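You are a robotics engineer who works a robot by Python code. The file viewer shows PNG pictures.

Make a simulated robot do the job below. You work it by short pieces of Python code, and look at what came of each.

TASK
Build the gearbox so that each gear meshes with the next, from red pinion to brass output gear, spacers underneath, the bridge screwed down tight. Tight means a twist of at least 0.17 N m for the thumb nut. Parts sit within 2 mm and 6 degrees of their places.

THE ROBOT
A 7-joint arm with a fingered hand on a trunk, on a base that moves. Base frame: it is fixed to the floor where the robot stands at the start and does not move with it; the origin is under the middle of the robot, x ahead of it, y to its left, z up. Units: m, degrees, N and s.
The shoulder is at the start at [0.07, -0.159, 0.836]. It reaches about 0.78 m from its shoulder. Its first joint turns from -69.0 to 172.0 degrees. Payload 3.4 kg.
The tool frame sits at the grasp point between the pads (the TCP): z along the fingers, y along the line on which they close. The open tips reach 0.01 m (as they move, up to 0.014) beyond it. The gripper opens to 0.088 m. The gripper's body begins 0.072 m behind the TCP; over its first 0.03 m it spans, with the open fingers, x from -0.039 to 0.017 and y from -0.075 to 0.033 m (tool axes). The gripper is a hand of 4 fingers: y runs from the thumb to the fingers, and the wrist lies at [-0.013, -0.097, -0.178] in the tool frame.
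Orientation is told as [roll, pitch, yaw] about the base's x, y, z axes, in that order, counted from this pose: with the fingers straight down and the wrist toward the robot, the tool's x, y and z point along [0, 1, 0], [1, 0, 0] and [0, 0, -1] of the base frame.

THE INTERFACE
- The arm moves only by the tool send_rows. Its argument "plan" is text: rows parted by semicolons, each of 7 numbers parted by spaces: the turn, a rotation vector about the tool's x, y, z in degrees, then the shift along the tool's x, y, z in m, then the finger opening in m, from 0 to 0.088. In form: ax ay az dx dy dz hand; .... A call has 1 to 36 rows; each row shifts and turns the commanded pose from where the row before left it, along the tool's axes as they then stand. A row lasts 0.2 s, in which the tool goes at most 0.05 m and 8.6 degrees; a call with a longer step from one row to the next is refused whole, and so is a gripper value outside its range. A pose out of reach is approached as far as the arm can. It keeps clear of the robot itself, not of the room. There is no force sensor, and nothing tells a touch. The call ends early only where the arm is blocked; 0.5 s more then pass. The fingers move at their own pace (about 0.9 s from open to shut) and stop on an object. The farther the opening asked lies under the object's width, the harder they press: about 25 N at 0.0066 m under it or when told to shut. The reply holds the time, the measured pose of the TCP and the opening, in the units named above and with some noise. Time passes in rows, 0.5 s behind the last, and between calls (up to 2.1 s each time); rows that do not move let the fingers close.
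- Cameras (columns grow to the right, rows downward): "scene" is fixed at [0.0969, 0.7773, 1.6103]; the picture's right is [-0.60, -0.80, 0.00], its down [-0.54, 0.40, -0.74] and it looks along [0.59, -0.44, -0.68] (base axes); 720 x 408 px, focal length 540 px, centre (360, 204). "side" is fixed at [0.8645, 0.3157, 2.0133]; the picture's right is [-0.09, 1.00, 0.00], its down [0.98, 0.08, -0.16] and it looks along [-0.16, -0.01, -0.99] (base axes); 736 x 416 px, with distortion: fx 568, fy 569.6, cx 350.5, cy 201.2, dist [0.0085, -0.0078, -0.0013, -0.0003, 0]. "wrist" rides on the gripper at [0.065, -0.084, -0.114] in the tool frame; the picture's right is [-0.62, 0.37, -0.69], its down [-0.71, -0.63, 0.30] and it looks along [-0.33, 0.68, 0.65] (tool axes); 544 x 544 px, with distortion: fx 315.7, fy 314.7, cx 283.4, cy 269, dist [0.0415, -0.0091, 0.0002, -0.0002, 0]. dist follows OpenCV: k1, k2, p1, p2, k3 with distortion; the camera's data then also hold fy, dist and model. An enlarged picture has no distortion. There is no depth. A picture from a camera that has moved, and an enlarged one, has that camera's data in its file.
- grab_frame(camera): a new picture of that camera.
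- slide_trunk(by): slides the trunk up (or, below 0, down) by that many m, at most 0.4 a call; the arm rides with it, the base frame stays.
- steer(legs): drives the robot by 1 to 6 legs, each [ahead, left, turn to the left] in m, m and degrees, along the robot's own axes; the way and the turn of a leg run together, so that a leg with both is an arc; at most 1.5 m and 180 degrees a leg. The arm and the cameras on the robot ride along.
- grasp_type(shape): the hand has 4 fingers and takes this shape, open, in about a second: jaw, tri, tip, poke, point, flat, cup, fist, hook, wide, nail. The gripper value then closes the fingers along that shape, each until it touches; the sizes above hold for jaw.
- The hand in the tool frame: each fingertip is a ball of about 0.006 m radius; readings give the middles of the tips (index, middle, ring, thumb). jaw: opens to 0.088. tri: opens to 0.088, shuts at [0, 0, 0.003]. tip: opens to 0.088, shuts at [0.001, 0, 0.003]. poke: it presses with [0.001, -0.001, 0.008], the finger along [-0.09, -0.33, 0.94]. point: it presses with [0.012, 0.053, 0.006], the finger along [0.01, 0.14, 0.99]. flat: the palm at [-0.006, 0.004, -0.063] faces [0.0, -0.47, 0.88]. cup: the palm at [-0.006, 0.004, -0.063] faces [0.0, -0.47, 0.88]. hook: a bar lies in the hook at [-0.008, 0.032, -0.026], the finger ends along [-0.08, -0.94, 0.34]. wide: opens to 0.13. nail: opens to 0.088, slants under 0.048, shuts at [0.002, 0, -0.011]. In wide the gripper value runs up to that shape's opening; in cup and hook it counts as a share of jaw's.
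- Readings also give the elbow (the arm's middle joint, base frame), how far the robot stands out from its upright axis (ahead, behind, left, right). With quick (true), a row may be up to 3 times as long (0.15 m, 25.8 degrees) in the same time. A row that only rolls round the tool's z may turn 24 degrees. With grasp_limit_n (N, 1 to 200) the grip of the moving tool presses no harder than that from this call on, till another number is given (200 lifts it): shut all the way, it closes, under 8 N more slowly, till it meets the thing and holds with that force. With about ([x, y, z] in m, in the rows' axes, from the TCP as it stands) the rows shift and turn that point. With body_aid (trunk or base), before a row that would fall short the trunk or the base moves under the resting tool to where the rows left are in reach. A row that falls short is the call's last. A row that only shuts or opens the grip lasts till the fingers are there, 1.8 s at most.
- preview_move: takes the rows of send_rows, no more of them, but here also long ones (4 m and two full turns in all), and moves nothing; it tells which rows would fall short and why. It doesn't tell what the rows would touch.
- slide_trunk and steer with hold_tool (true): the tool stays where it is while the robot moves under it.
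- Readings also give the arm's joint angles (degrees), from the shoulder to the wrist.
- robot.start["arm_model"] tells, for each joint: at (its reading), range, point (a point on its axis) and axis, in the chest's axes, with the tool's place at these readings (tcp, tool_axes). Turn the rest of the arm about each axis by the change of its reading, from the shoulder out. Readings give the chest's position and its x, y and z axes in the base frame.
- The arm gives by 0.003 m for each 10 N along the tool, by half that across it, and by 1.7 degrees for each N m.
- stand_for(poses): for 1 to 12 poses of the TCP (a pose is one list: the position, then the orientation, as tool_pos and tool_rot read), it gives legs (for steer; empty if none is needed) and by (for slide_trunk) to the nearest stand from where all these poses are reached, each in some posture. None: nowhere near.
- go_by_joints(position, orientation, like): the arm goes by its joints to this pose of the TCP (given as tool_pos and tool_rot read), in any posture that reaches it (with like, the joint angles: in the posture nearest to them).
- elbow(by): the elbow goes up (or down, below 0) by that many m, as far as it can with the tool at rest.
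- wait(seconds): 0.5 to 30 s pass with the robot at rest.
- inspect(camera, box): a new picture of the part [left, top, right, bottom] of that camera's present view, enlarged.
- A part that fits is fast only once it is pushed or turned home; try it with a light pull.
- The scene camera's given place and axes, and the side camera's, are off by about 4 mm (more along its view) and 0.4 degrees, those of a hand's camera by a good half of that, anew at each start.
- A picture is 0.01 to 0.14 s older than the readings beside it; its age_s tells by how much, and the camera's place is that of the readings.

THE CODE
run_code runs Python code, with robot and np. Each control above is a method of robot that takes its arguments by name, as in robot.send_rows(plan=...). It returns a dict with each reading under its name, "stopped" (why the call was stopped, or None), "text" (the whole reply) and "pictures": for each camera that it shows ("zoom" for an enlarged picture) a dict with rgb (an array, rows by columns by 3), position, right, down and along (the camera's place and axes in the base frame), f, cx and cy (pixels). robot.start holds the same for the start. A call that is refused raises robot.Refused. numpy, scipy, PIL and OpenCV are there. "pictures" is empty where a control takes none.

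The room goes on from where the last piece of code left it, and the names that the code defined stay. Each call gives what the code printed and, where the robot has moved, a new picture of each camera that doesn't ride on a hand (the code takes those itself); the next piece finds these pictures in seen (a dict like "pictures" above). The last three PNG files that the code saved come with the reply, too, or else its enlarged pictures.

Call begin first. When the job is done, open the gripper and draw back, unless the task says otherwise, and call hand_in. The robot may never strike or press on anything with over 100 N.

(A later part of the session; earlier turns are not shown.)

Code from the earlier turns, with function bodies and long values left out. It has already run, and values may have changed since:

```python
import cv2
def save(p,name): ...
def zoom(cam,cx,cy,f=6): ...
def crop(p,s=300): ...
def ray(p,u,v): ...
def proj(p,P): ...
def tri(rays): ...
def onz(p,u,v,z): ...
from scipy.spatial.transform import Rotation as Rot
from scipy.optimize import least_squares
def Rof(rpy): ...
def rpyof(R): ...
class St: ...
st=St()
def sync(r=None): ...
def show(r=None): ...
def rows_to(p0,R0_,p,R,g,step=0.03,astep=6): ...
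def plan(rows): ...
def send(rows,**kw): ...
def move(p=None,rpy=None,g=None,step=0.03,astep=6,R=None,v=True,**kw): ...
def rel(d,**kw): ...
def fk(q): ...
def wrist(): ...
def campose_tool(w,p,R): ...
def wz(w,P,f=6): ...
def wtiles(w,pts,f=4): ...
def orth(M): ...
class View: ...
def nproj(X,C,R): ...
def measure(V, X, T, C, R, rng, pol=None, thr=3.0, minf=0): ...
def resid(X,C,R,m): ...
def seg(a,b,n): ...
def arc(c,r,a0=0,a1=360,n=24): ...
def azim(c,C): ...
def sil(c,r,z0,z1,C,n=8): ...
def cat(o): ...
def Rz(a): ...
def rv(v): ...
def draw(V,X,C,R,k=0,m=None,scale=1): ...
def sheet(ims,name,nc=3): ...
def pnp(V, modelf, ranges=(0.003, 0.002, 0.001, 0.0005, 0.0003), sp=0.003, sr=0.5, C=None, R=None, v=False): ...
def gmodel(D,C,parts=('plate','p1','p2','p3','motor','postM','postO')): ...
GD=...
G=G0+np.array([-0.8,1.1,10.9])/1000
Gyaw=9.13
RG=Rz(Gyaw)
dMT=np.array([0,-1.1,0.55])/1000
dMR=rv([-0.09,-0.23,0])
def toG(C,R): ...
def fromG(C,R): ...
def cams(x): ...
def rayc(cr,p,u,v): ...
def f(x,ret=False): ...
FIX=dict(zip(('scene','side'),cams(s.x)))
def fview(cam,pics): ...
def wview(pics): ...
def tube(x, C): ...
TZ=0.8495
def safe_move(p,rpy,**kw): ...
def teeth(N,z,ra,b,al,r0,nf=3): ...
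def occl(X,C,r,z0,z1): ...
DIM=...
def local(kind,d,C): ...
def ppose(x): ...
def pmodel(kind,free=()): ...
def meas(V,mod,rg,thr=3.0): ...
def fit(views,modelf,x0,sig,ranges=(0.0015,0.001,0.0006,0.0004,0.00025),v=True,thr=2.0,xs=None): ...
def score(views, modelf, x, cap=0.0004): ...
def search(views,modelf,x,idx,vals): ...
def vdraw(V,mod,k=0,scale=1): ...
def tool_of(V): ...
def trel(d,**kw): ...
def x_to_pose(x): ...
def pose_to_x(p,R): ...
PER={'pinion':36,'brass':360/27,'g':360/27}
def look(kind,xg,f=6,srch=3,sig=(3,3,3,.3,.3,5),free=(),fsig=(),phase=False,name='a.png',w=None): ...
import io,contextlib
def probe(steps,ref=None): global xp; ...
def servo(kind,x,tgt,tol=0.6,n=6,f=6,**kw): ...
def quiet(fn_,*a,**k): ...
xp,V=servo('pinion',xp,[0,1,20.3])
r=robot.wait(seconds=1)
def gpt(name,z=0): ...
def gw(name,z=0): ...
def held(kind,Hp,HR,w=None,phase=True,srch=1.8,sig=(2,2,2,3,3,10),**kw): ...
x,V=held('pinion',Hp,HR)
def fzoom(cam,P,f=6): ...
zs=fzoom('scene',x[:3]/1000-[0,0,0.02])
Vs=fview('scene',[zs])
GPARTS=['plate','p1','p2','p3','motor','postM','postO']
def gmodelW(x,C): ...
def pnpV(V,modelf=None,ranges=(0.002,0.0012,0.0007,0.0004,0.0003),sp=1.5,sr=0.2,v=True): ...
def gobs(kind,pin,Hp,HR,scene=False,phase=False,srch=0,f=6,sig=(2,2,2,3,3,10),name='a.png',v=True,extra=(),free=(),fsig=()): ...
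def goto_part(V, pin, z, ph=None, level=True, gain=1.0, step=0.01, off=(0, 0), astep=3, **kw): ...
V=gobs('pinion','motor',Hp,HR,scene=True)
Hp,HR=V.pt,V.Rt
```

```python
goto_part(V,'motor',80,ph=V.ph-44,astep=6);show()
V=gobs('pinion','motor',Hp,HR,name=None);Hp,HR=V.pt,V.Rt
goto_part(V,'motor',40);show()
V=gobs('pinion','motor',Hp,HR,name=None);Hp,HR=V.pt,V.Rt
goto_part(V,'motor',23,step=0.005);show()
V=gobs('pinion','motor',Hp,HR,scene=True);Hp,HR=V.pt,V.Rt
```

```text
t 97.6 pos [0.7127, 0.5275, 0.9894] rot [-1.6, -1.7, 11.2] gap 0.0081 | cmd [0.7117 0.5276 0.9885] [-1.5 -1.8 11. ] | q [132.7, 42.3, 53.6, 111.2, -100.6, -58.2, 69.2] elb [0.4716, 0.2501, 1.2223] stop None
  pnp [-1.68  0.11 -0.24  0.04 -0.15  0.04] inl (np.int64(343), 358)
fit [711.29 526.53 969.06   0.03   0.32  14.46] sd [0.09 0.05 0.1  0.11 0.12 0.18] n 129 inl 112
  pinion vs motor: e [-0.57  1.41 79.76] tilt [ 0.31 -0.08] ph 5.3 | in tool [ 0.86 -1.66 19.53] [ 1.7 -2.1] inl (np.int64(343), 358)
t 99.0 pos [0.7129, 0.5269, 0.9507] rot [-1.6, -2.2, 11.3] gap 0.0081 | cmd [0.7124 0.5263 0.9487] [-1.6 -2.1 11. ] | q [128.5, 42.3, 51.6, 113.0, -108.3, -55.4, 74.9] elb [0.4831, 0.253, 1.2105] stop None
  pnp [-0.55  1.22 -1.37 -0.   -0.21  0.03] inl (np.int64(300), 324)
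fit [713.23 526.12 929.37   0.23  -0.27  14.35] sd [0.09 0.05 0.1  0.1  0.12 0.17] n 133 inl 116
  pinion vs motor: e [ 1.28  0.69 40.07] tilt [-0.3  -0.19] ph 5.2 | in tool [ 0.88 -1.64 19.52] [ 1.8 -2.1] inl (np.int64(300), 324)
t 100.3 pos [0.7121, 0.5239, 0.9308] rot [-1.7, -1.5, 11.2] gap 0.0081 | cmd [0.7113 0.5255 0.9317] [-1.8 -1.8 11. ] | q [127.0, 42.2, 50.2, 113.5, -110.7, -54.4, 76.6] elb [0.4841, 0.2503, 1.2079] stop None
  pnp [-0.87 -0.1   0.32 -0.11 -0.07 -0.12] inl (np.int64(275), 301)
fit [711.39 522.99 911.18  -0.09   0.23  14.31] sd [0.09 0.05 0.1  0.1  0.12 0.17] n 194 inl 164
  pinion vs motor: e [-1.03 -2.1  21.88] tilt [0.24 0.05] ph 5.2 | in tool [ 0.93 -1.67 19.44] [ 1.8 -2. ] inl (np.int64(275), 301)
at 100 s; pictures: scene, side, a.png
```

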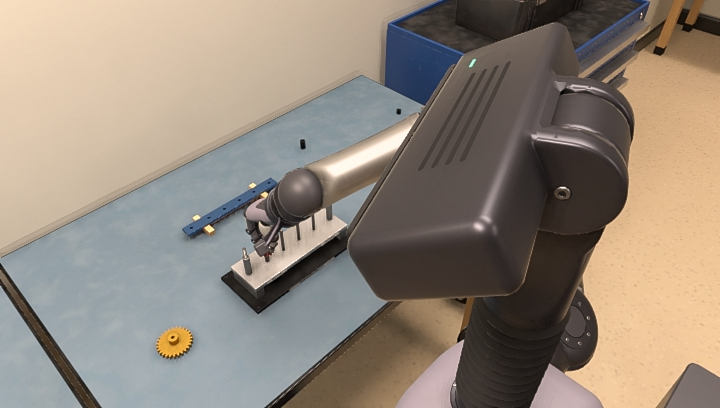

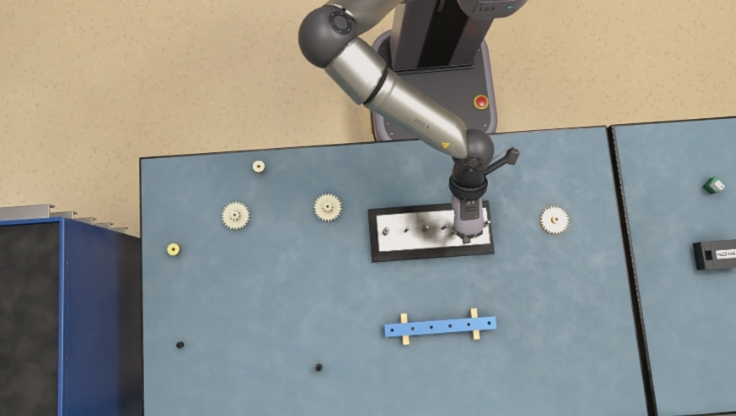

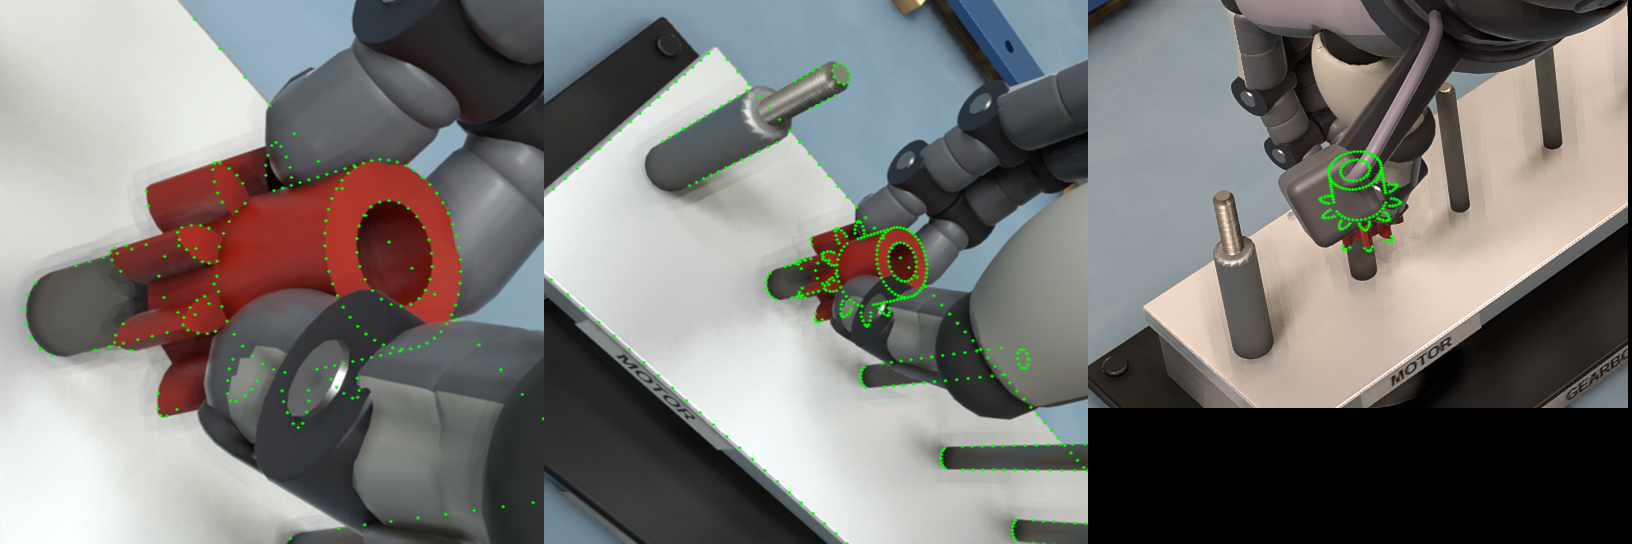

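```python
def obs(kind,pin,**kw):
    global Hp,HR
    kw.setdefault('v',False)
    V=gobs(kind,pin,Hp,HR,**kw);Hp,HR=V.pt,V.Rt;return V
def align(kind,pin,z,tol=0.35,ztol=0.7,n=8,ph=None,V=None,**kw):
    for i in range(n):
        if V is not None and np.hypot(*V.e[:2])<tol and abs(V.e[2]-z)<ztol and (ph is None or abs(V.ph-ph)<0.7): return V,True
        if V is not None: goto_part(V,pin,z,ph=ph if (ph is not None and abs(V.ph-ph)>0.4) else None,level=np.hypot(*V.tilt)>0.6,gain=0.9)
        V=obs(kind,pin,**kw)
    return V,np.hypot(*V.e[:2])<tol
V,ok=align('pinion','motor',20.5,V=V)
if ok:
    rel([0,0,-0.0035],v=False);V=obs('pinion','motor');show()
```

```text
pinion vs motor: e [-0.22 -0.32 20.86] tilt [0.29 0.07] ph 5.1 | in tool [ 0.91 -1.67 19.46] [ 1.8 -2.1] inl (np.int64(268), 297)
  pinion vs motor: e [ 0.3  -0.03 20.28] tilt [0.31 0.  ] ph 5.1 | in tool [ 0.9  -1.6  19.58] [ 1.8 -2.1] inl (np.int64(275), 303)
  pinion vs motor: e [-0.14  0.27 17.23] tilt [0.28 0.03] ph 5.0 | in tool [ 0.93 -1.7  19.44] [ 1.8 -2.1] inl (np.int64(268), 291)
t 102.1 pos [0.7116, 0.5256, 0.9268] rot [-1.7, -1.7, 11.3] gap 0.0081 | cmd [0.7121 0.5278 0.9264] [-1.8 -1.8 11. ] | q [126.4, 41.6, 50.0, 113.3, -111.5, -54.0, 77.6] elb [0.4863, 0.255, 1.2027] stop None
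at 102 s; pictures: scene, side, a.png
```

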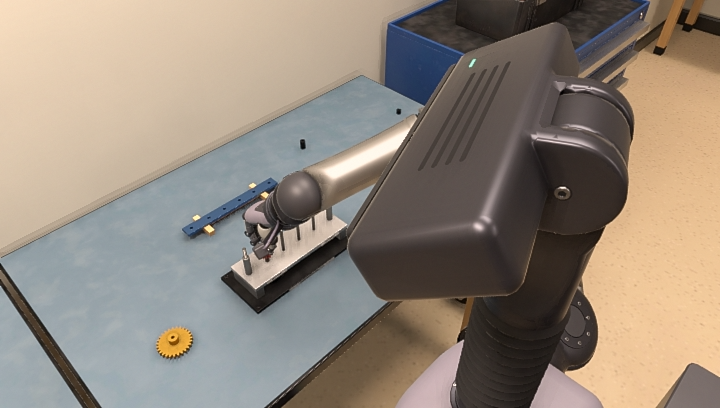

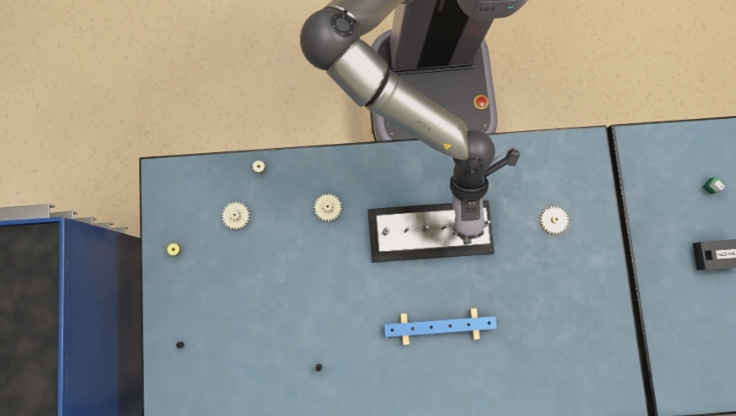

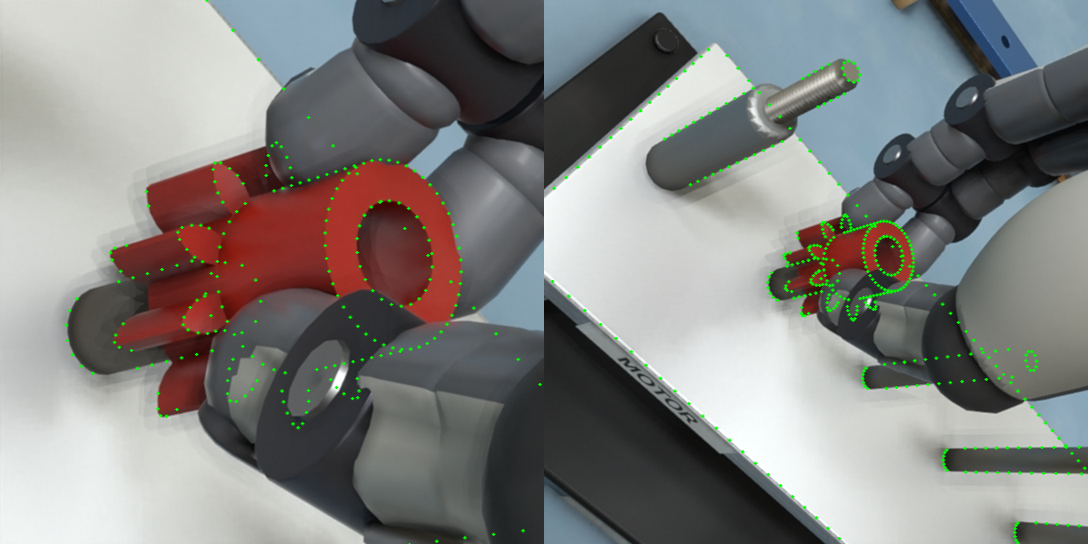

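```python
Hfree=Hp.copy();HRfree=HR.copy()
def descend(kind,pin,V,zend,dz=3.0,n=20,slip=1.2,**kw):
    for i in range(n):
        rem=V.e[2]-zend
        if rem<0.4: break
        pf=V.tp+V.tR@Hfree;ef=RG.T@(pf-gw(pin))*1000   # where the part would be if it were free
        z0=V.e[2];d=min(dz,rem)
        rel(RG@np.array([-ef[0]*0.7,-ef[1]*0.7,-d])/1000,v=False,step=0.002)
        V=obs(kind,pin,**kw)
        lag=(st.p[2]-V.tp[2])*1000;print('     cmd-act z',round(lag,2),'slip',((V.pt-Hfree)*1000).round(2))
        if (Hfree[2]-V.pt[2])*1000>slip or z0-V.e[2]<d-1.8: print('resistance');break
    return V
V=descend('pinion','motor',V,0.0);show()
```

```text
pinion vs motor: e [ 0.25  0.09 14.89] tilt [0.8  0.52] ph 5.1 | in tool [ 0.8  -1.87 19.4 ] [ 1.3 -2.6] inl (np.int64(265), 287)
     cmd-act z -0.25 slip [-0.14 -0.17 -0.04]
  pinion vs motor: e [-0.02  0.1  11.16] tilt [0.3  0.99] ph 5.4 | in tool [ 0.62 -1.7  19.49] [ 0.9 -2.1] inl (np.int64(262), 277)
     cmd-act z 0.41 slip [-0.32  0.01  0.04]
  pinion vs motor: e [0.13 0.09 8.38] tilt [0.78 0.85] ph 5.3 | in tool [ 0.64 -1.84 19.46] [ 1.  -2.6] inl (np.int64(258), 281)
     cmd-act z 0.21 slip [-0.29 -0.14  0.02]
  pinion vs motor: e [ 0.37 -0.17  5.26] tilt [0.47 0.79] ph 5.0 | in tool [ 0.6  -1.69 19.57] [ 1.1 -2.3] inl (np.int64(260), 285)
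     cmd-act z 0.22 slip [-0.33  0.01  0.13]
  pinion vs motor: e [-0.04 -0.2   2.86] tilt [0.17 0.46] ph 4.8 | in tool [ 0.73 -1.69 19.44] [ 1.4 -2. ] inl (np.int64(253), 273)
     cmd-act z -0.25 slip [-0.21  0.01 -0.  ]
  pinion vs motor: e [ 0.13 -0.19  0.21] tilt [ 0.06 -0.06] ph 4.7 | in tool [ 0.88 -1.7  19.22] [ 1.9 -1.9] inl (np.int64(242), 267)
     cmd-act z -0.24 slip [-0.05  0.   -0.22]
t 106.5 pos [0.7131, 0.5261, 0.909] rot [-1.8, -1.7, 11.1] gap 0.0082 | cmd [0.7117 0.5267 0.9085] [-1.8 -1.8 11. ] | q [124.4, 41.1, 48.9, 113.4, -114.6, -52.8, 80.0] elb [0.4881, 0.2553, 1.1963] stop None
at 106 s; pictures: scene, side, a.png
```

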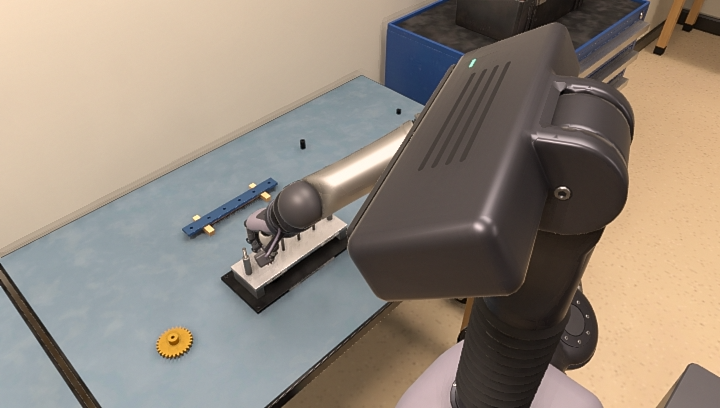

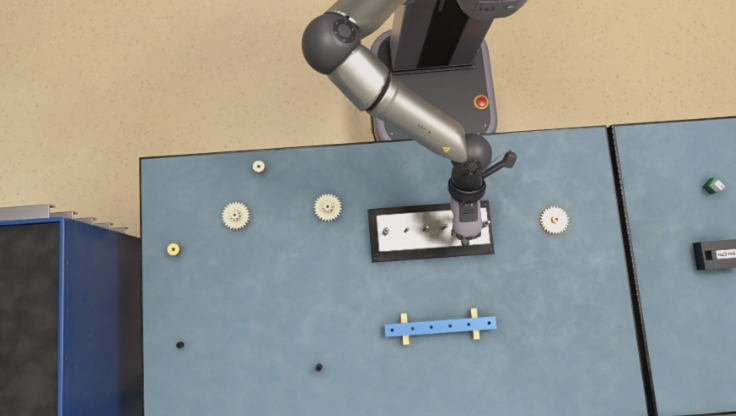

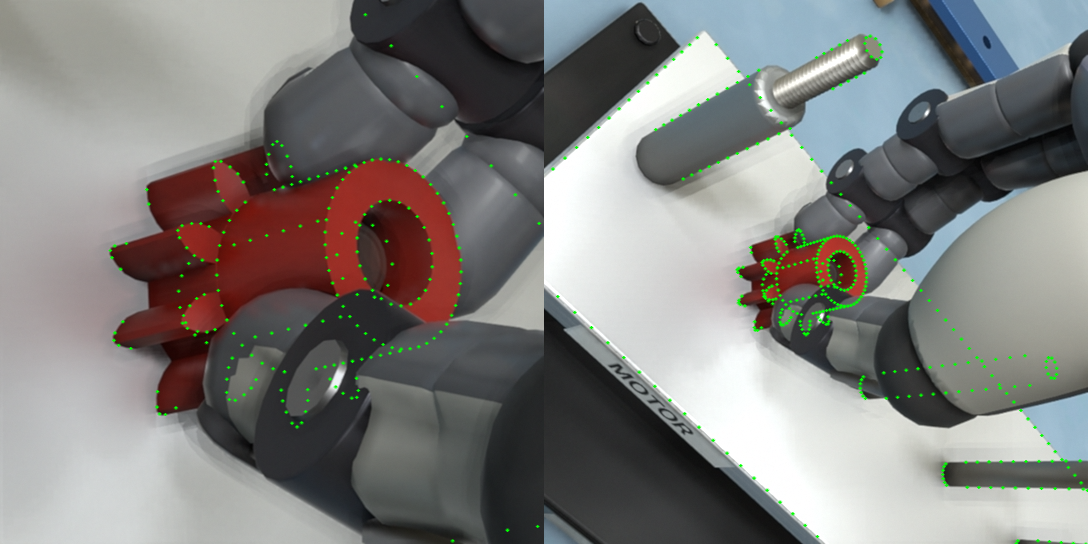

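```python
rel([0,0,-0.001],v=False);V=obs('pinion','motor',name=None)
move(g=0.028,v=False);robot.wait(seconds=0.5)
rel([0,0,0.03],step=0.006);
def placed(kind,pin,z,ph,f=6,name='a.png',phase=True,sig=(1,1,1,1,1,5),free=(),fsig=()):
    w=wrist();c=gw(pin,z+DIM[kind]['h']/2-3);V=wview([wz(w,c,f),wz(w,gw(pin,15),2.2),w]);pnpV(V,v=False);V.minf=900
    xg=np.r_[gw(pin,z)*1000,0,0,ph+Gyaw];mf=pmodel(kind)
    if phase: xg=search([V],mf,xg,(5,),(np.arange(-.5,.5,1/24)*PER[kind],))
    mf=pmodel(kind,free);x,ms=fit([V],mf,np.r_[xg,[DIM[kind][k] for k in free]],list(sig)+list(fsig),ranges=(0.0008,0.0005,0.0003),v=len(free)>0)
    p,R=ppose(x);V.e=(RG.T@(p-gw(pin)))*1000;V.tilt=np.degrees(RG.T@R[:,2])[:2];V.ph=x[5]-Gyaw;V.x=x;V.p,V.Rp=p,R;V.tp,V.tR=tool_of(V)
    print(f'  placed {kind} on {pin}: e',V.e.round(2),'tilt',V.tilt.round(2),'ph',round(V.ph,1),V.pq,'n',len(ms[0][0]))
    if name:
        mod=mf(x,V.C);X=np.vstack([mod[0][mod[2]],gmodelW(None,V.C)[0]]);sheet([draw(V,X,V.C,V.R,0),V.pics[1]['rgb']],name)
    return V
V=placed('pinion','motor',0,5);PH={'pinion':V.ph}
move(st.p+[0,0,0.06],rpy=[0,0,9.13])
```

```text
pinion vs motor: e [0.36 0.02 0.08] tilt [ 0.06 -0.1 ] ph 4.8 | in tool [ 0.84 -1.63 19.29] [ 1.9 -1.9] inl (np.int64(249), 269)
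t 110.1 pos [0.713, 0.5255, 0.9383] rot [-1.7, -1.8, 11.1] gap 0.0292 | cmd [0.7117 0.5267 0.9375] [-1.8 -1.8 11. ] | q [127.0, 42.3, 51.4, 113.0, -109.7, -55.2, 75.5] elb [0.4845, 0.2517, 1.2055] stop None
  placed pinion on motor: e [ 1.07 -0.36 -1.31] tilt [-0.77  0.53] ph 18.3 (np.int64(137), 195) n 73
t 111.0 pos [0.7125, 0.5244, 1.0] rot [0.3, 0.1, 9.5] gap 0.0292 | cmd [0.7117 0.5267 0.9975] [0.  0.  9.1] | q [133.3, 42.7, 54.6, 109.4, -96.4, -59.2, 67.5] elb [0.4702, 0.2467, 1.2251] stop None
at 111 s; pictures: scene, side, a.png
```

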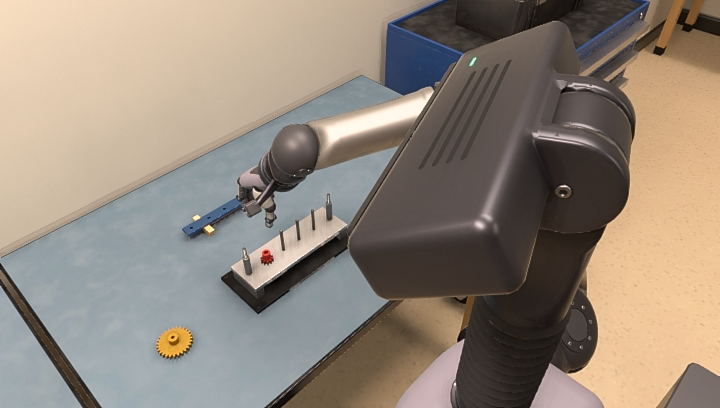

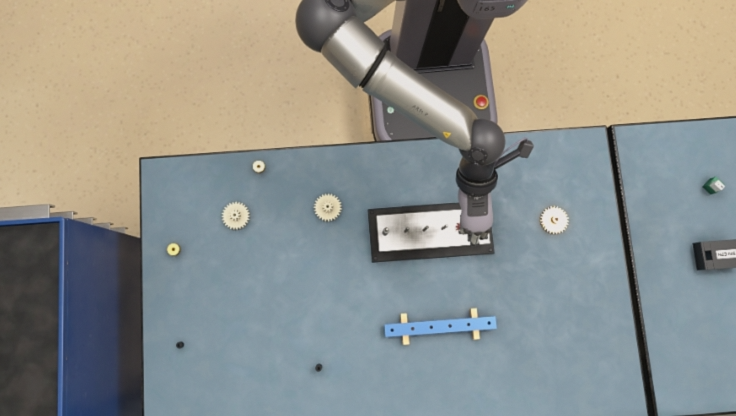

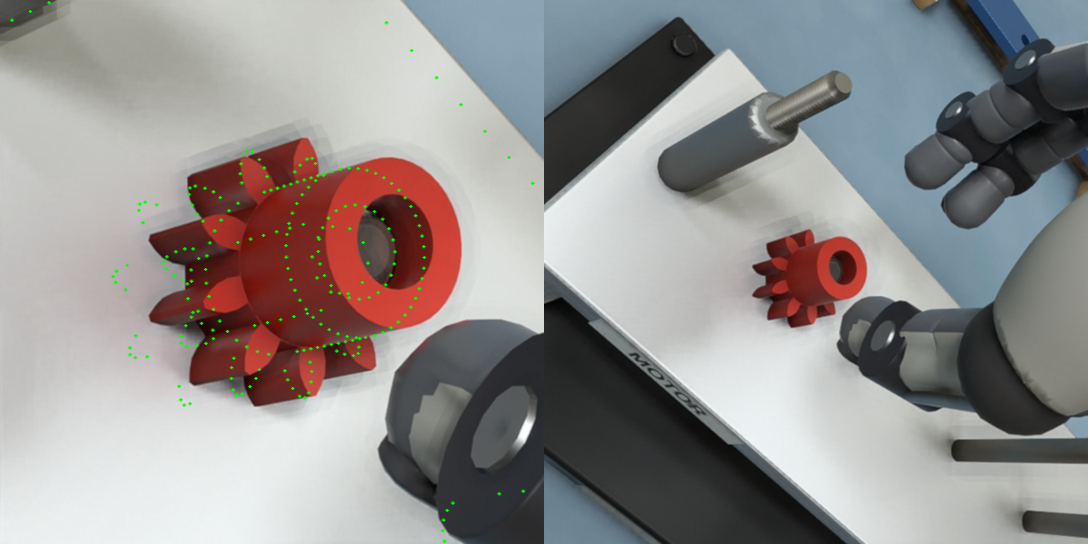

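```python
_pnpV=pnpV
def pnpV(V,modelf=None,v=True,**kw):
    C0,R0_=V.C.copy(),V.R.copy();best=None
    for k,(d,rg) in enumerate([((0,0,0),(0.004,0.0025,0.0015,0.0008,0.0004,0.0003)),((0,0,0),(0.002,0.0012,0.0007,0.0004,0.0003)),((0,0,0),(0.007,0.005,0.003,0.0015,0.0008,0.0004,0.0003))]):
        V.C,V.R=C0.copy(),R0_.copy();_pnpV(V,modelf,ranges=rg,v=False,**kw)
        if best is None or V.pq[0]>best[0][0]: best=(V.pq,V.C.copy(),V.R.copy(),V.pm)
        if k>=1 and best[0][0]>0.85*best[0][1]: break
    V.pq,V.C,V.R,V.pm=best;V.pq=tuple(int(a) for a in V.pq);V.dC=(V.C-C0)*1000
    if v: print('  pnp',V.dC.round(2),Rot.from_matrix(V.R@R0_.T).as_rotvec(degrees=True).round(2),V.pq)
    return V
V.minf=0;V.C=V.C0+V.R0@dMT;V.R=V.R0@dMR;pnpV(V)
GPARTS.remove('motor')
V=placed('pinion','motor',0,5);PH={'pinion':V.ph}
```

```text
pnp [-1.24 -0.25 -2.83] [-0.03 -0.03  0.05] (263, 285)
  placed pinion on motor: e [ 0.39 -0.16 -0.77] tilt [0.11 0.03] ph 4.8 (291, 305) n 181
at 111 s; pictures: a.png
```

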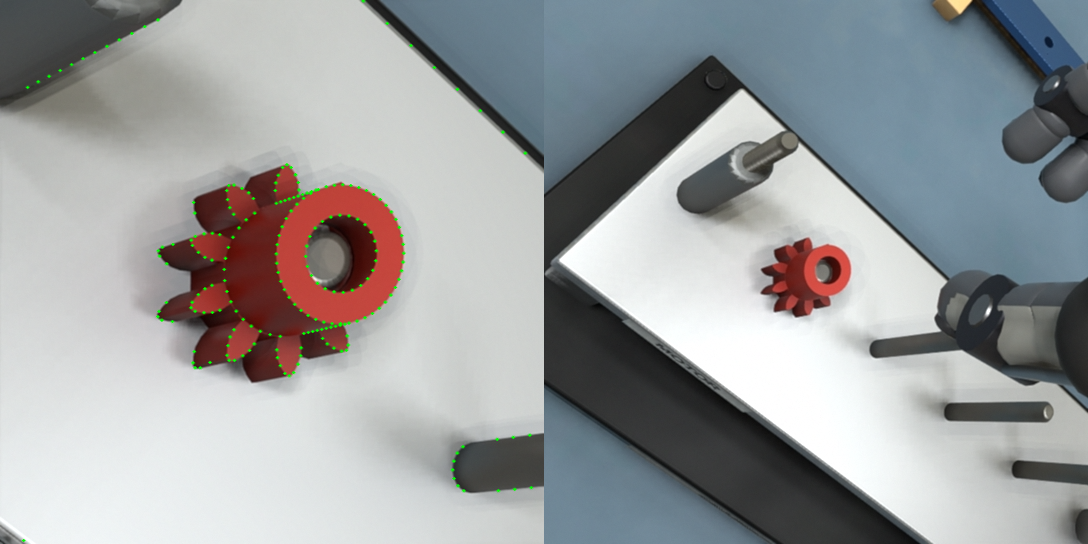

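```python
move([0.72,0.42,1.05],[0,0,9.13])
r=robot.steer(legs=[[0,-0.205,0],[0.075,0,0]]);sync(r);print(r['text'])
s2=np.array([0.98908,-0.00878,TZ]);s1=np.array([1.00755,0.2685,TZ])
for P,yaw in[(s2,-15),(s2,0),(s1,9)]:
    print(robot.preview_move(plan=plan(rows_to(st.p,st.R,P+[0,0,0.008],Rof([0,0,yaw]),st.g,0.05,8)))['text'])
```

```text
t 112.4 pos [0.7181, 0.4187, 1.0517] rot [0.4, 0.1, 9.6] gap 0.0292 | cmd [0.72 0.42 1.05] [0.  0.  9.1] | q [142.0, 59.6, 53.7, 107.4, -89.5, -65.6, 45.8] elb [0.4177, 0.1811, 1.2026] stop None
time: 115.2
tool_pos: [0.8259, 0.2313, 1.0525]
tool_rot: [0.3, 0.1, 9.3]
finger_gap: 0.0292
shape: tri
fingertips: [[0.0069, 0.0199, 0.0034], [-0.0068, 0.0198, 0.0022], [-0.0211, -0.0069, -0.0468], [-0.0001, -0.0212, 0.0021]]
joint angles: [142.0, 59.6, 53.7, 107.5, -89.6, -65.7, 45.9]
elbow: [0.5261, -0.001, 1.2003]
trunk travel left (down, up): [-0.707, 0.133]
robot x, y, heading: [0.28, 0.3497, 9.7]
stands out: [0.569, 0.241, 0.249, 0.465]
chest position: [0.28, 0.3463, 1.0846]
chest axes: [[0.9854, 0.1704, -0.0001], [-0.1704, 0.9854, 0.0014], [0.0003, -0.0014, 1.0]]
every row is in reach
fingertips at the last pose, as now bent (base frame): [[1.011, -0.007, 0.854], [1.007, -0.021, 0.854], [0.979, -0.027, 0.904], [0.97, -0.003, 0.855]]
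every row is in reach
fingertips at the last pose, as now bent (base frame): [[1.01, -0.002, 0.854], [1.01, -0.016, 0.854], [0.984, -0.03, 0.904], [0.969, -0.009, 0.855]]
every row is in reach
fingertips at the last pose, as now bent (base frame): [[1.027, 0.279, 0.853], [1.029, 0.265, 0.853], [1.005, 0.247, 0.903], [0.987, 0.265, 0.854]]
at 115 s; pictures: scene, side
```

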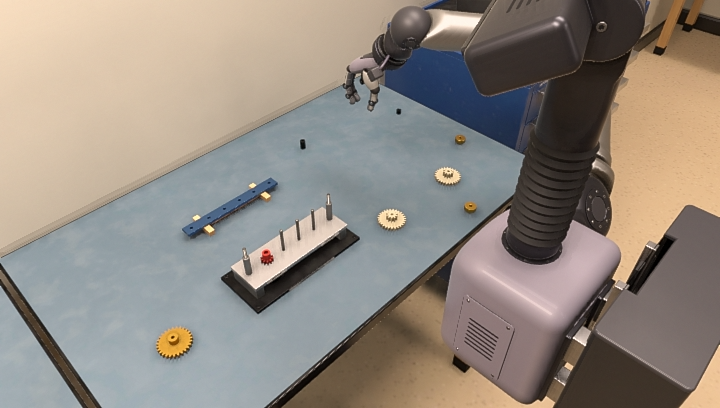

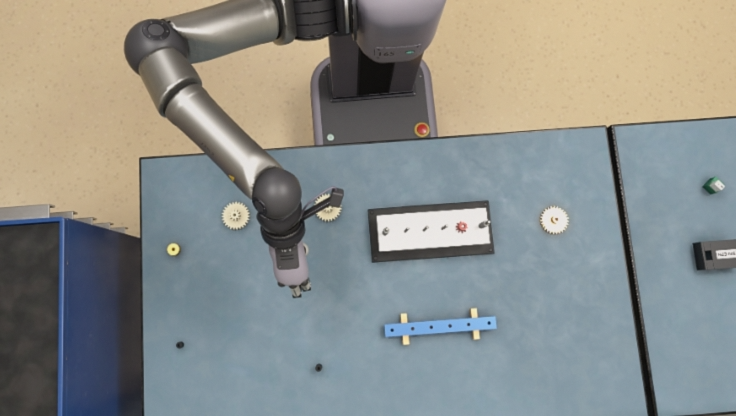

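```python
safe_move(s2+[0,0,0.10],[0,0,-10],g=0.024)
move(s2+[0,0,0.035],step=0.015);robot.wait(seconds=0.5)
xs,V=look('s2',np.r_[s2*1000,0,0,0],srch=5,sig=(3,3,1,.15,.15,.1),free=('h','r','rb'),fsig=(.3,.2,.2))
```

```text
t 117.9 pos [0.9912, -0.008, 0.9476] rot [-0.2, 0.0, -9.6] gap 0.0226 | cmd [ 0.9891 -0.0088  0.9495] [  0.   0. -10.] | q [109.8, 49.1, 52.6, 41.0, -70.1, -49.0, 8.2] elb [0.6018, 0.0443, 1.1318] stop None
t 119.4 pos [0.9894, -0.0073, 0.8833] rot [-0.2, -0.1, -9.7] gap 0.0226 | cmd [ 0.9891 -0.0088  0.8845] [  0.   0. -10.] | q [102.8, 49.4, 51.1, 41.7, -68.0, -40.9, 8.9] elb [0.6047, 0.0397, 1.1105] stop None
fit [988.95  -9.6  849.66  -0.03   0.01  -0.    10.46   6.45   3.1 ] sd [0.42 0.49 0.9  0.13 0.12 0.1  0.08 0.04 0.02] n 85 inl 83
in tool mm [-0.6  -2.09 32.56] axis [ 0.16 -0.07]
at 120 s; pictures: scene, side, a.png
```

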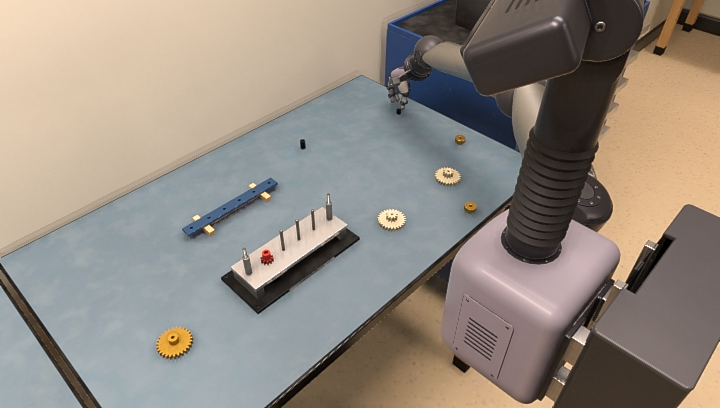

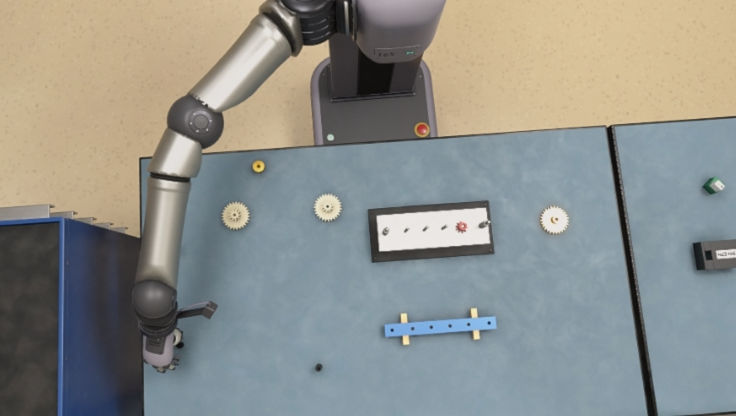

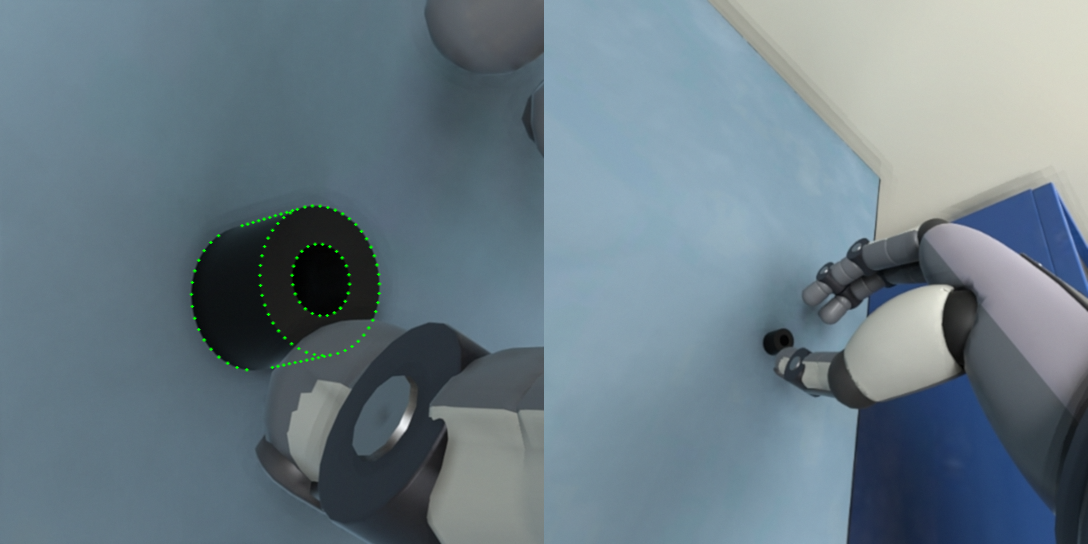

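```python
DIM['s2'].update(h=10.45,r=6.46,rb=3.1);DIM['s1'].update(h=20.9,r=6.46,rb=3.1)
move(g=0.028,v=False)
def servo(kind,x,tgt,tol=0.6,n=6,f=6,**kw):
    tgt=np.array(tgt,float)
    for i in range(n):
        xg=np.r_[x[:2],TZ*1000,0,0,x[5]]
        x,V=quiet(look,kind,xg,f=f,**kw);e=V.pt*1000-tgt;print('  servo err',e.round(2),'x',x.round(2),'read z',st.r['tool_pos'][2])
        if np.abs(e).max()<tol or i==n-1: break
        trel(e/1000*(1 if np.abs(e).max()>1.5 else 0.8),step=0.004,v=False)
    return x,V
kw=dict(sig=(3,3,1,.15,.15,.1),srch=3.6)
xs,V=servo('s2',xs,[0.6,0,20],tol=1.0,**kw)
xs,V=servo('s2',xs,[0.6,0,10.3],tol=0.6,**kw)
```

```text
servo err [-1.28 -1.97 12.91] x [989.08  -9.7  849.42  -0.04   0.05  -0.  ] read z 0.8832
  servo err [0.44 0.83 0.79] x [989.69  -9.05 850.09  -0.06   0.07  -0.  ] read z 0.8713
  servo err [ 0.45  0.83 10.48] x [989.69  -9.04 850.09  -0.07   0.05  -0.  ] read z 0.8713
  servo err [-0.18 -1.08  0.16] x [989.29  -9.28 850.04  -0.09   0.05  -0.  ] read z 0.8618
  servo err [-0.14 -0.51  0.09] x [989.5   -9.35 850.09  -0.12   0.03  -0.  ] read z 0.8617
at 123 s; pictures: scene, side, a.png
```

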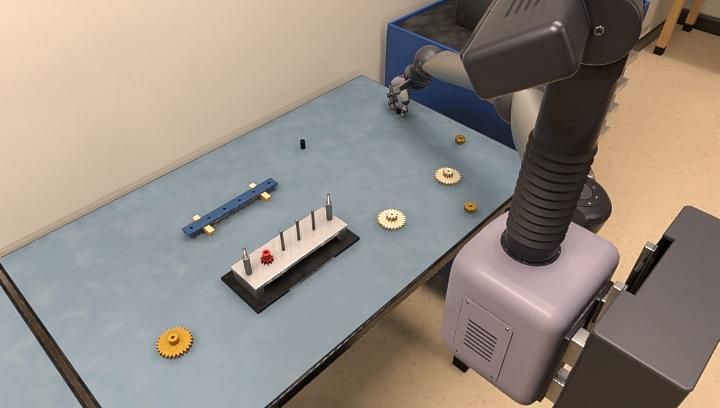

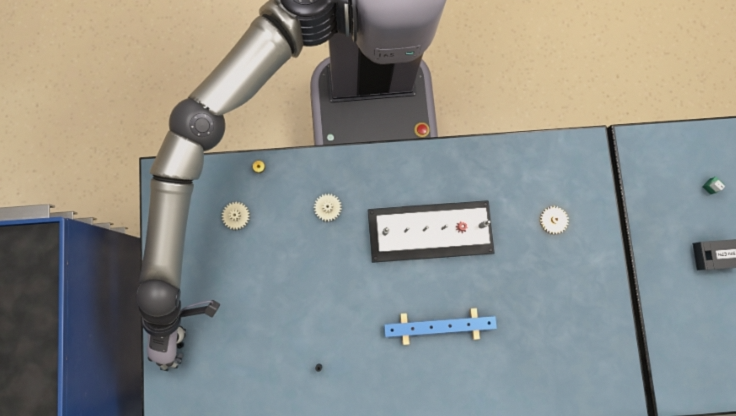

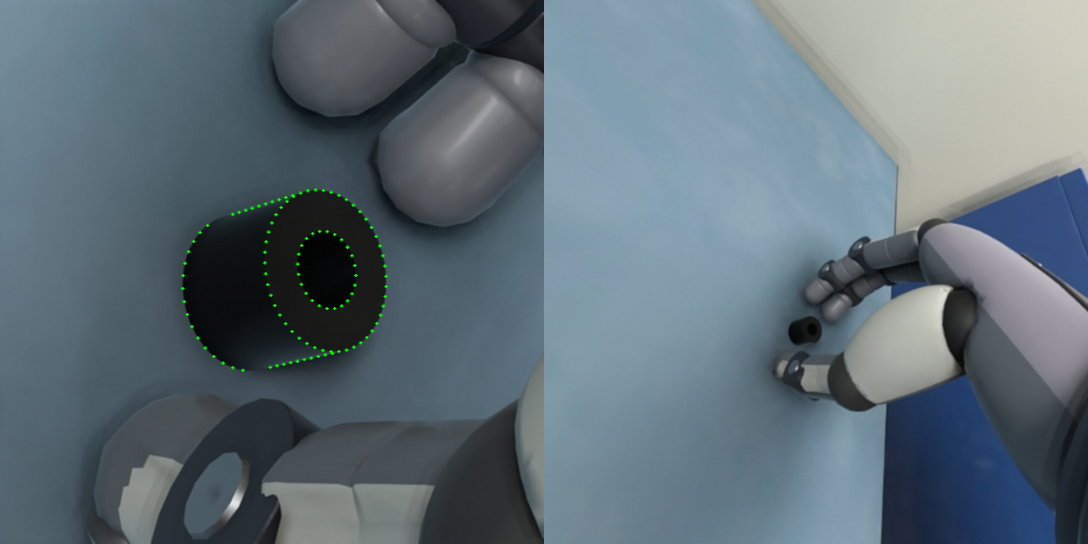

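```python
rel([0,0,-0.0007],v=False)
Hp,HR=V.pt-[0,0,0.0007],V.Rt.copy()
r=move(g=0.0,grasp_limit_n=6);r=robot.wait(seconds=1);print(r['finger_gap'],r['fingertips'])
x,V=held('s2',Hp,HR,phase=False,srch=2.4,sig=(2,2,1,2,2,.1),name='b.png');Hp,HR=V.pt.copy(),V.Rt.copy()
r=rel([0,0,0.016],step=0.004);print(r['fingertips'])
x,V=held('s2',Hp,HR,phase=False,srch=1.2,sig=(2,2,1,3,3,.1));Hp,HR=V.pt.copy(),V.Rt.copy()
```

```text
t 125.5 pos [0.9882, -0.0083, 0.8603] rot [-0.1, -0.1, -9.8] gap 0.0033 | cmd [ 0.9869 -0.0094  0.8603] [  0.   0. -10.] | q [100.0, 49.8, 52.6, 41.9, -68.9, -38.9, 9.3] elb [0.6047, 0.0414, 1.099] stop None
0.0038 [[0.0068, 0.0061, 0.0034], [-0.0078, 0.0058, 0.0033], [-0.021, -0.005, -0.0543], [0.0, -0.0108, 0.0024]]
fit [986.76  -9.03 850.17   1.55  -1.25  -0.07] sd [0.15 0.14 0.22 0.25 0.34 0.1 ] n 55 inl 42
in tool mm [ 0.18 -1.12  9.58] axis [1.89 0.85]
t 127.8 pos [0.9885, -0.0093, 0.8764] rot [-0.2, -0.1, -9.8] gap 0.0038 | cmd [ 0.9869 -0.0094  0.8763] [  0.   0. -10.] | q [102.6, 50.2, 51.8, 42.9, -69.4, -40.5, 9.7] elb [0.6014, 0.0388, 1.1053] stop None
[[0.0068, 0.0061, 0.0034], [-0.0078, 0.0058, 0.0033], [-0.0208, -0.0046, -0.0551], [0.0, -0.0108, 0.0024]]
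fit [987.42  -9.23 867.61   2.52  -3.47  -0.12] sd [0.21 0.18 0.29 0.44 0.4  0.1 ] n 45 inl 34
in tool mm [ 0.44 -1.04  9.24] axis [3.26 2.91]
at 128 s; pictures: scene, side, b.png, a.png
```

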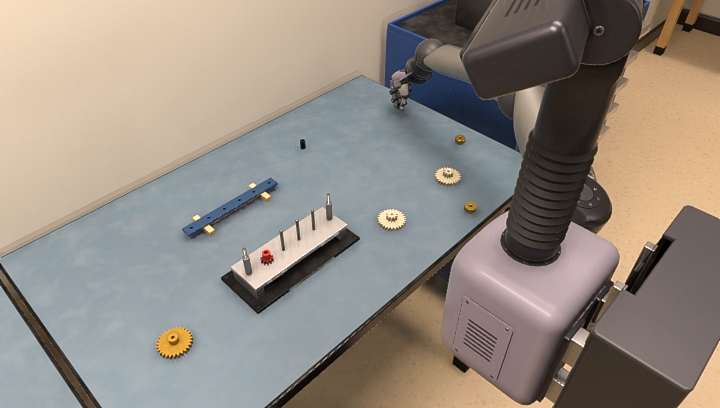

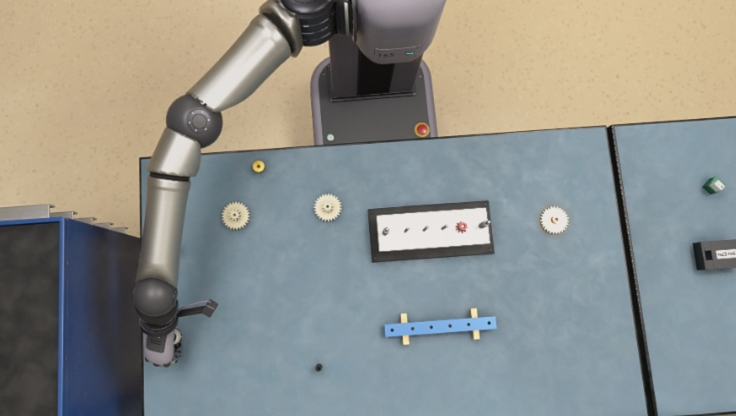

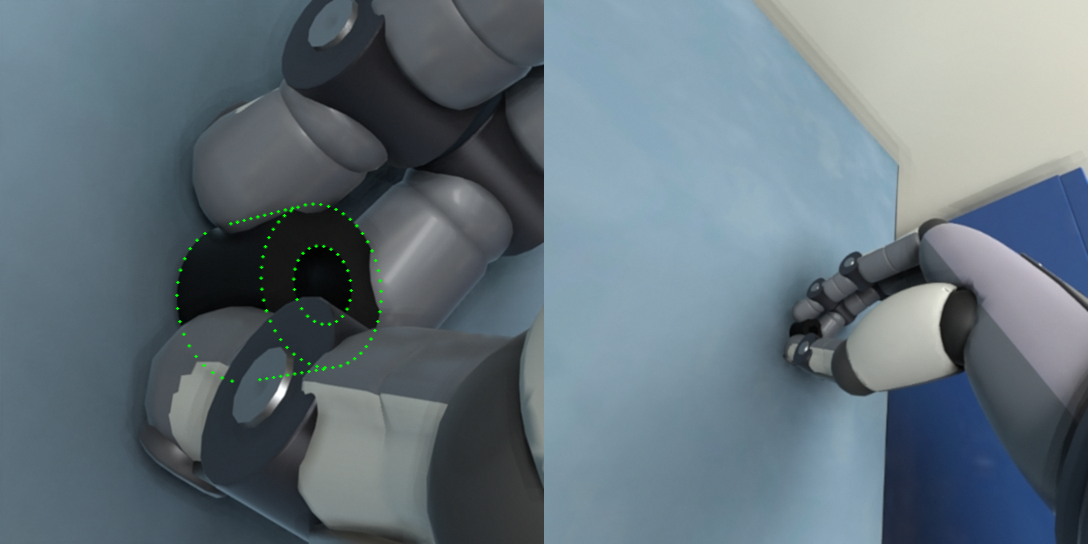

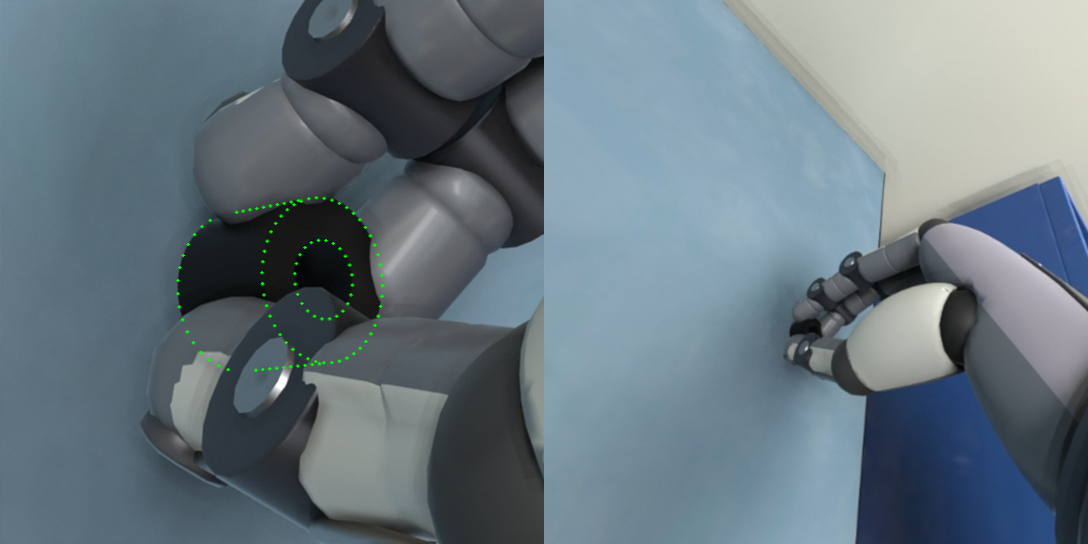

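```python
rel([0,0,0.13],step=0.02)
safe_move(gw('p2',100),[0,0,58],step=0.025,astep=5);robot.wait(seconds=0.5)
def boost(p,gam=0.45):
    q=dict(p);q['rgb']=(255*(np.asarray(p['rgb'],float)/255)**gam).astype(np.float32);return q
def avg(fn,n=3,gam=0.45):
    ps=[fn() for i in range(n)];q=dict(ps[0]);q['rgb']=np.mean([np.asarray(p['rgb'],float) for p in ps],0);q=boost(q,gam);q['rgb']=np.clip(q['rgb'].round(),0,255).astype(np.uint8);return q
w=wrist();V0=wview([w]);tp,tR=tool_of(V0);c=tp+tR@Hp+[0,0,0.005]
za=avg(lambda:wz(w,c,6));zb=avg(lambda:fzoom('scene',c))
sheet([cv2.resize(za['rgb'][100:450,100:450],None,fx=2.2,fy=2.2,interpolation=cv2.INTER_CUBIC),cv2.resize(zb['rgb'][104:304,260:460],None,fx=3.85,fy=3.85,interpolation=cv2.INTER_CUBIC)],'a.png')
```

```text
t 129.7 pos [0.9868, -0.0085, 1.0046] rot [-0.2, -0.1, -9.7] gap 0.0039 | cmd [ 0.9869 -0.0094  1.0063] [  0.   0. -10.] | q [116.1, 46.5, 50.6, 36.4, -67.0, -56.0, 4.7] elb [0.6041, 0.0491, 1.1557] stop None
t 134.6 pos [0.7245, 0.4523, 0.9868] rot [0.0, 0.2, 57.9] gap 0.0042 | cmd [0.7238 0.4522 0.9893] [ 0.  0. 58.] | q [128.1, 37.0, 62.8, 114.9, -80.7, -42.6, 28.6] elb [0.5951, 0.09, 1.2242] stop None
at 135 s; pictures: scene, side, a.png
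```

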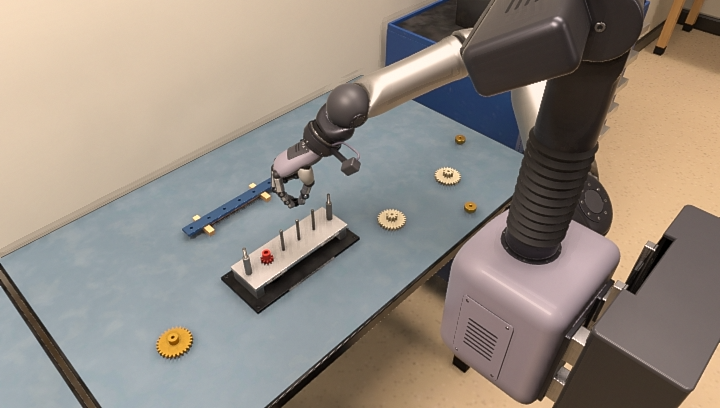

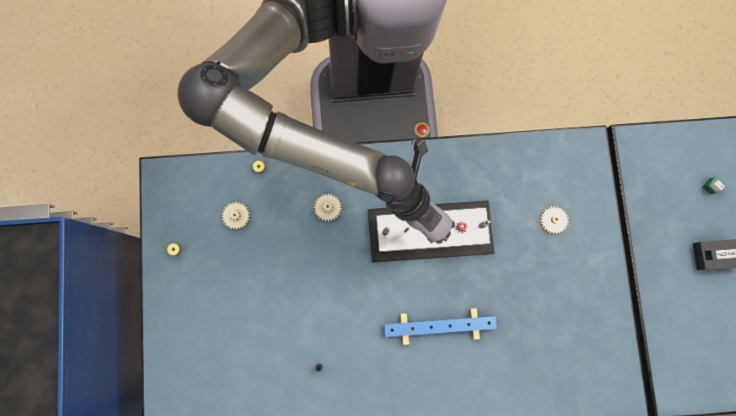

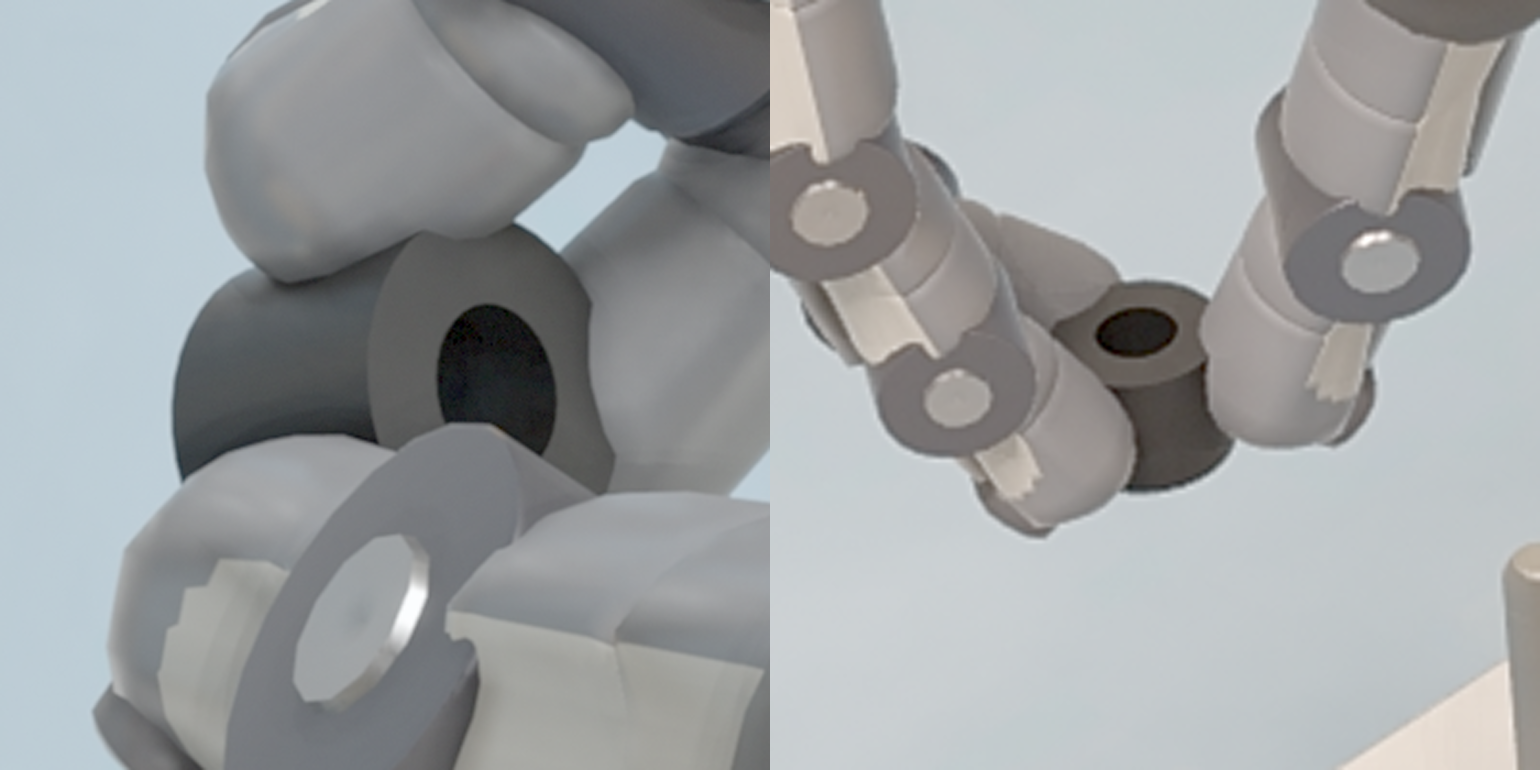

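```python
_wz=wz;_fzoom=fzoom;BOOST=None
def wz(w,P,f=6):
    if BOOST and f>=4: return avg(lambda:_wz(w,P,f),*BOOST)
    return _wz(w,P,f)
def fzoom(cam,P,f=6):
    if BOOST: return avg(lambda:_fzoom(cam,P,f),*BOOST)
    return _fzoom(cam,P,f)
BOOST=(1,0.5)
V=obs('s2','p2',v=True,srch=1.0,sig=(2,2,2,4,4,.1),name=None)
V=obs('s2','p2',v=True,scene=True,sig=(2,2,2,4,4,.1))
```

```text
pnp [ 0.14  0.69 -0.66] [ 0.06 -0.01  0.01] (314, 338)
fit [724.46 451.56 976.5    0.94   3.87  67.43] sd [0.19 0.1  0.23 0.3  0.2  0.1 ] n 64 inl 56
  s2 vs p2: e [ 0.54 -0.7  87.2 ] tilt [ 3.67 -1.54] ph 58.3 | in tool [ 0.34 -0.98  9.81] [ 3.8 -1.2] inl (314, 338)
  pnp [ 0.23  0.77 -0.54] [0.03 0.03 0.  ] (315, 339)
fit [724.03 451.4  977.12   0.69   3.89  67.43] sd [0.07 0.05 0.06 0.29 0.21 0.1 ] n 129 inl 92
  s2 vs p2: e [ 0.09 -0.79 87.82] tilt [ 3.73 -1.3 ] ph 58.3 | in tool [ 0.62 -1.39  9.24] [ 3.6 -1.4] inl (315, 339)
at 135 s; pictures: a.png
```

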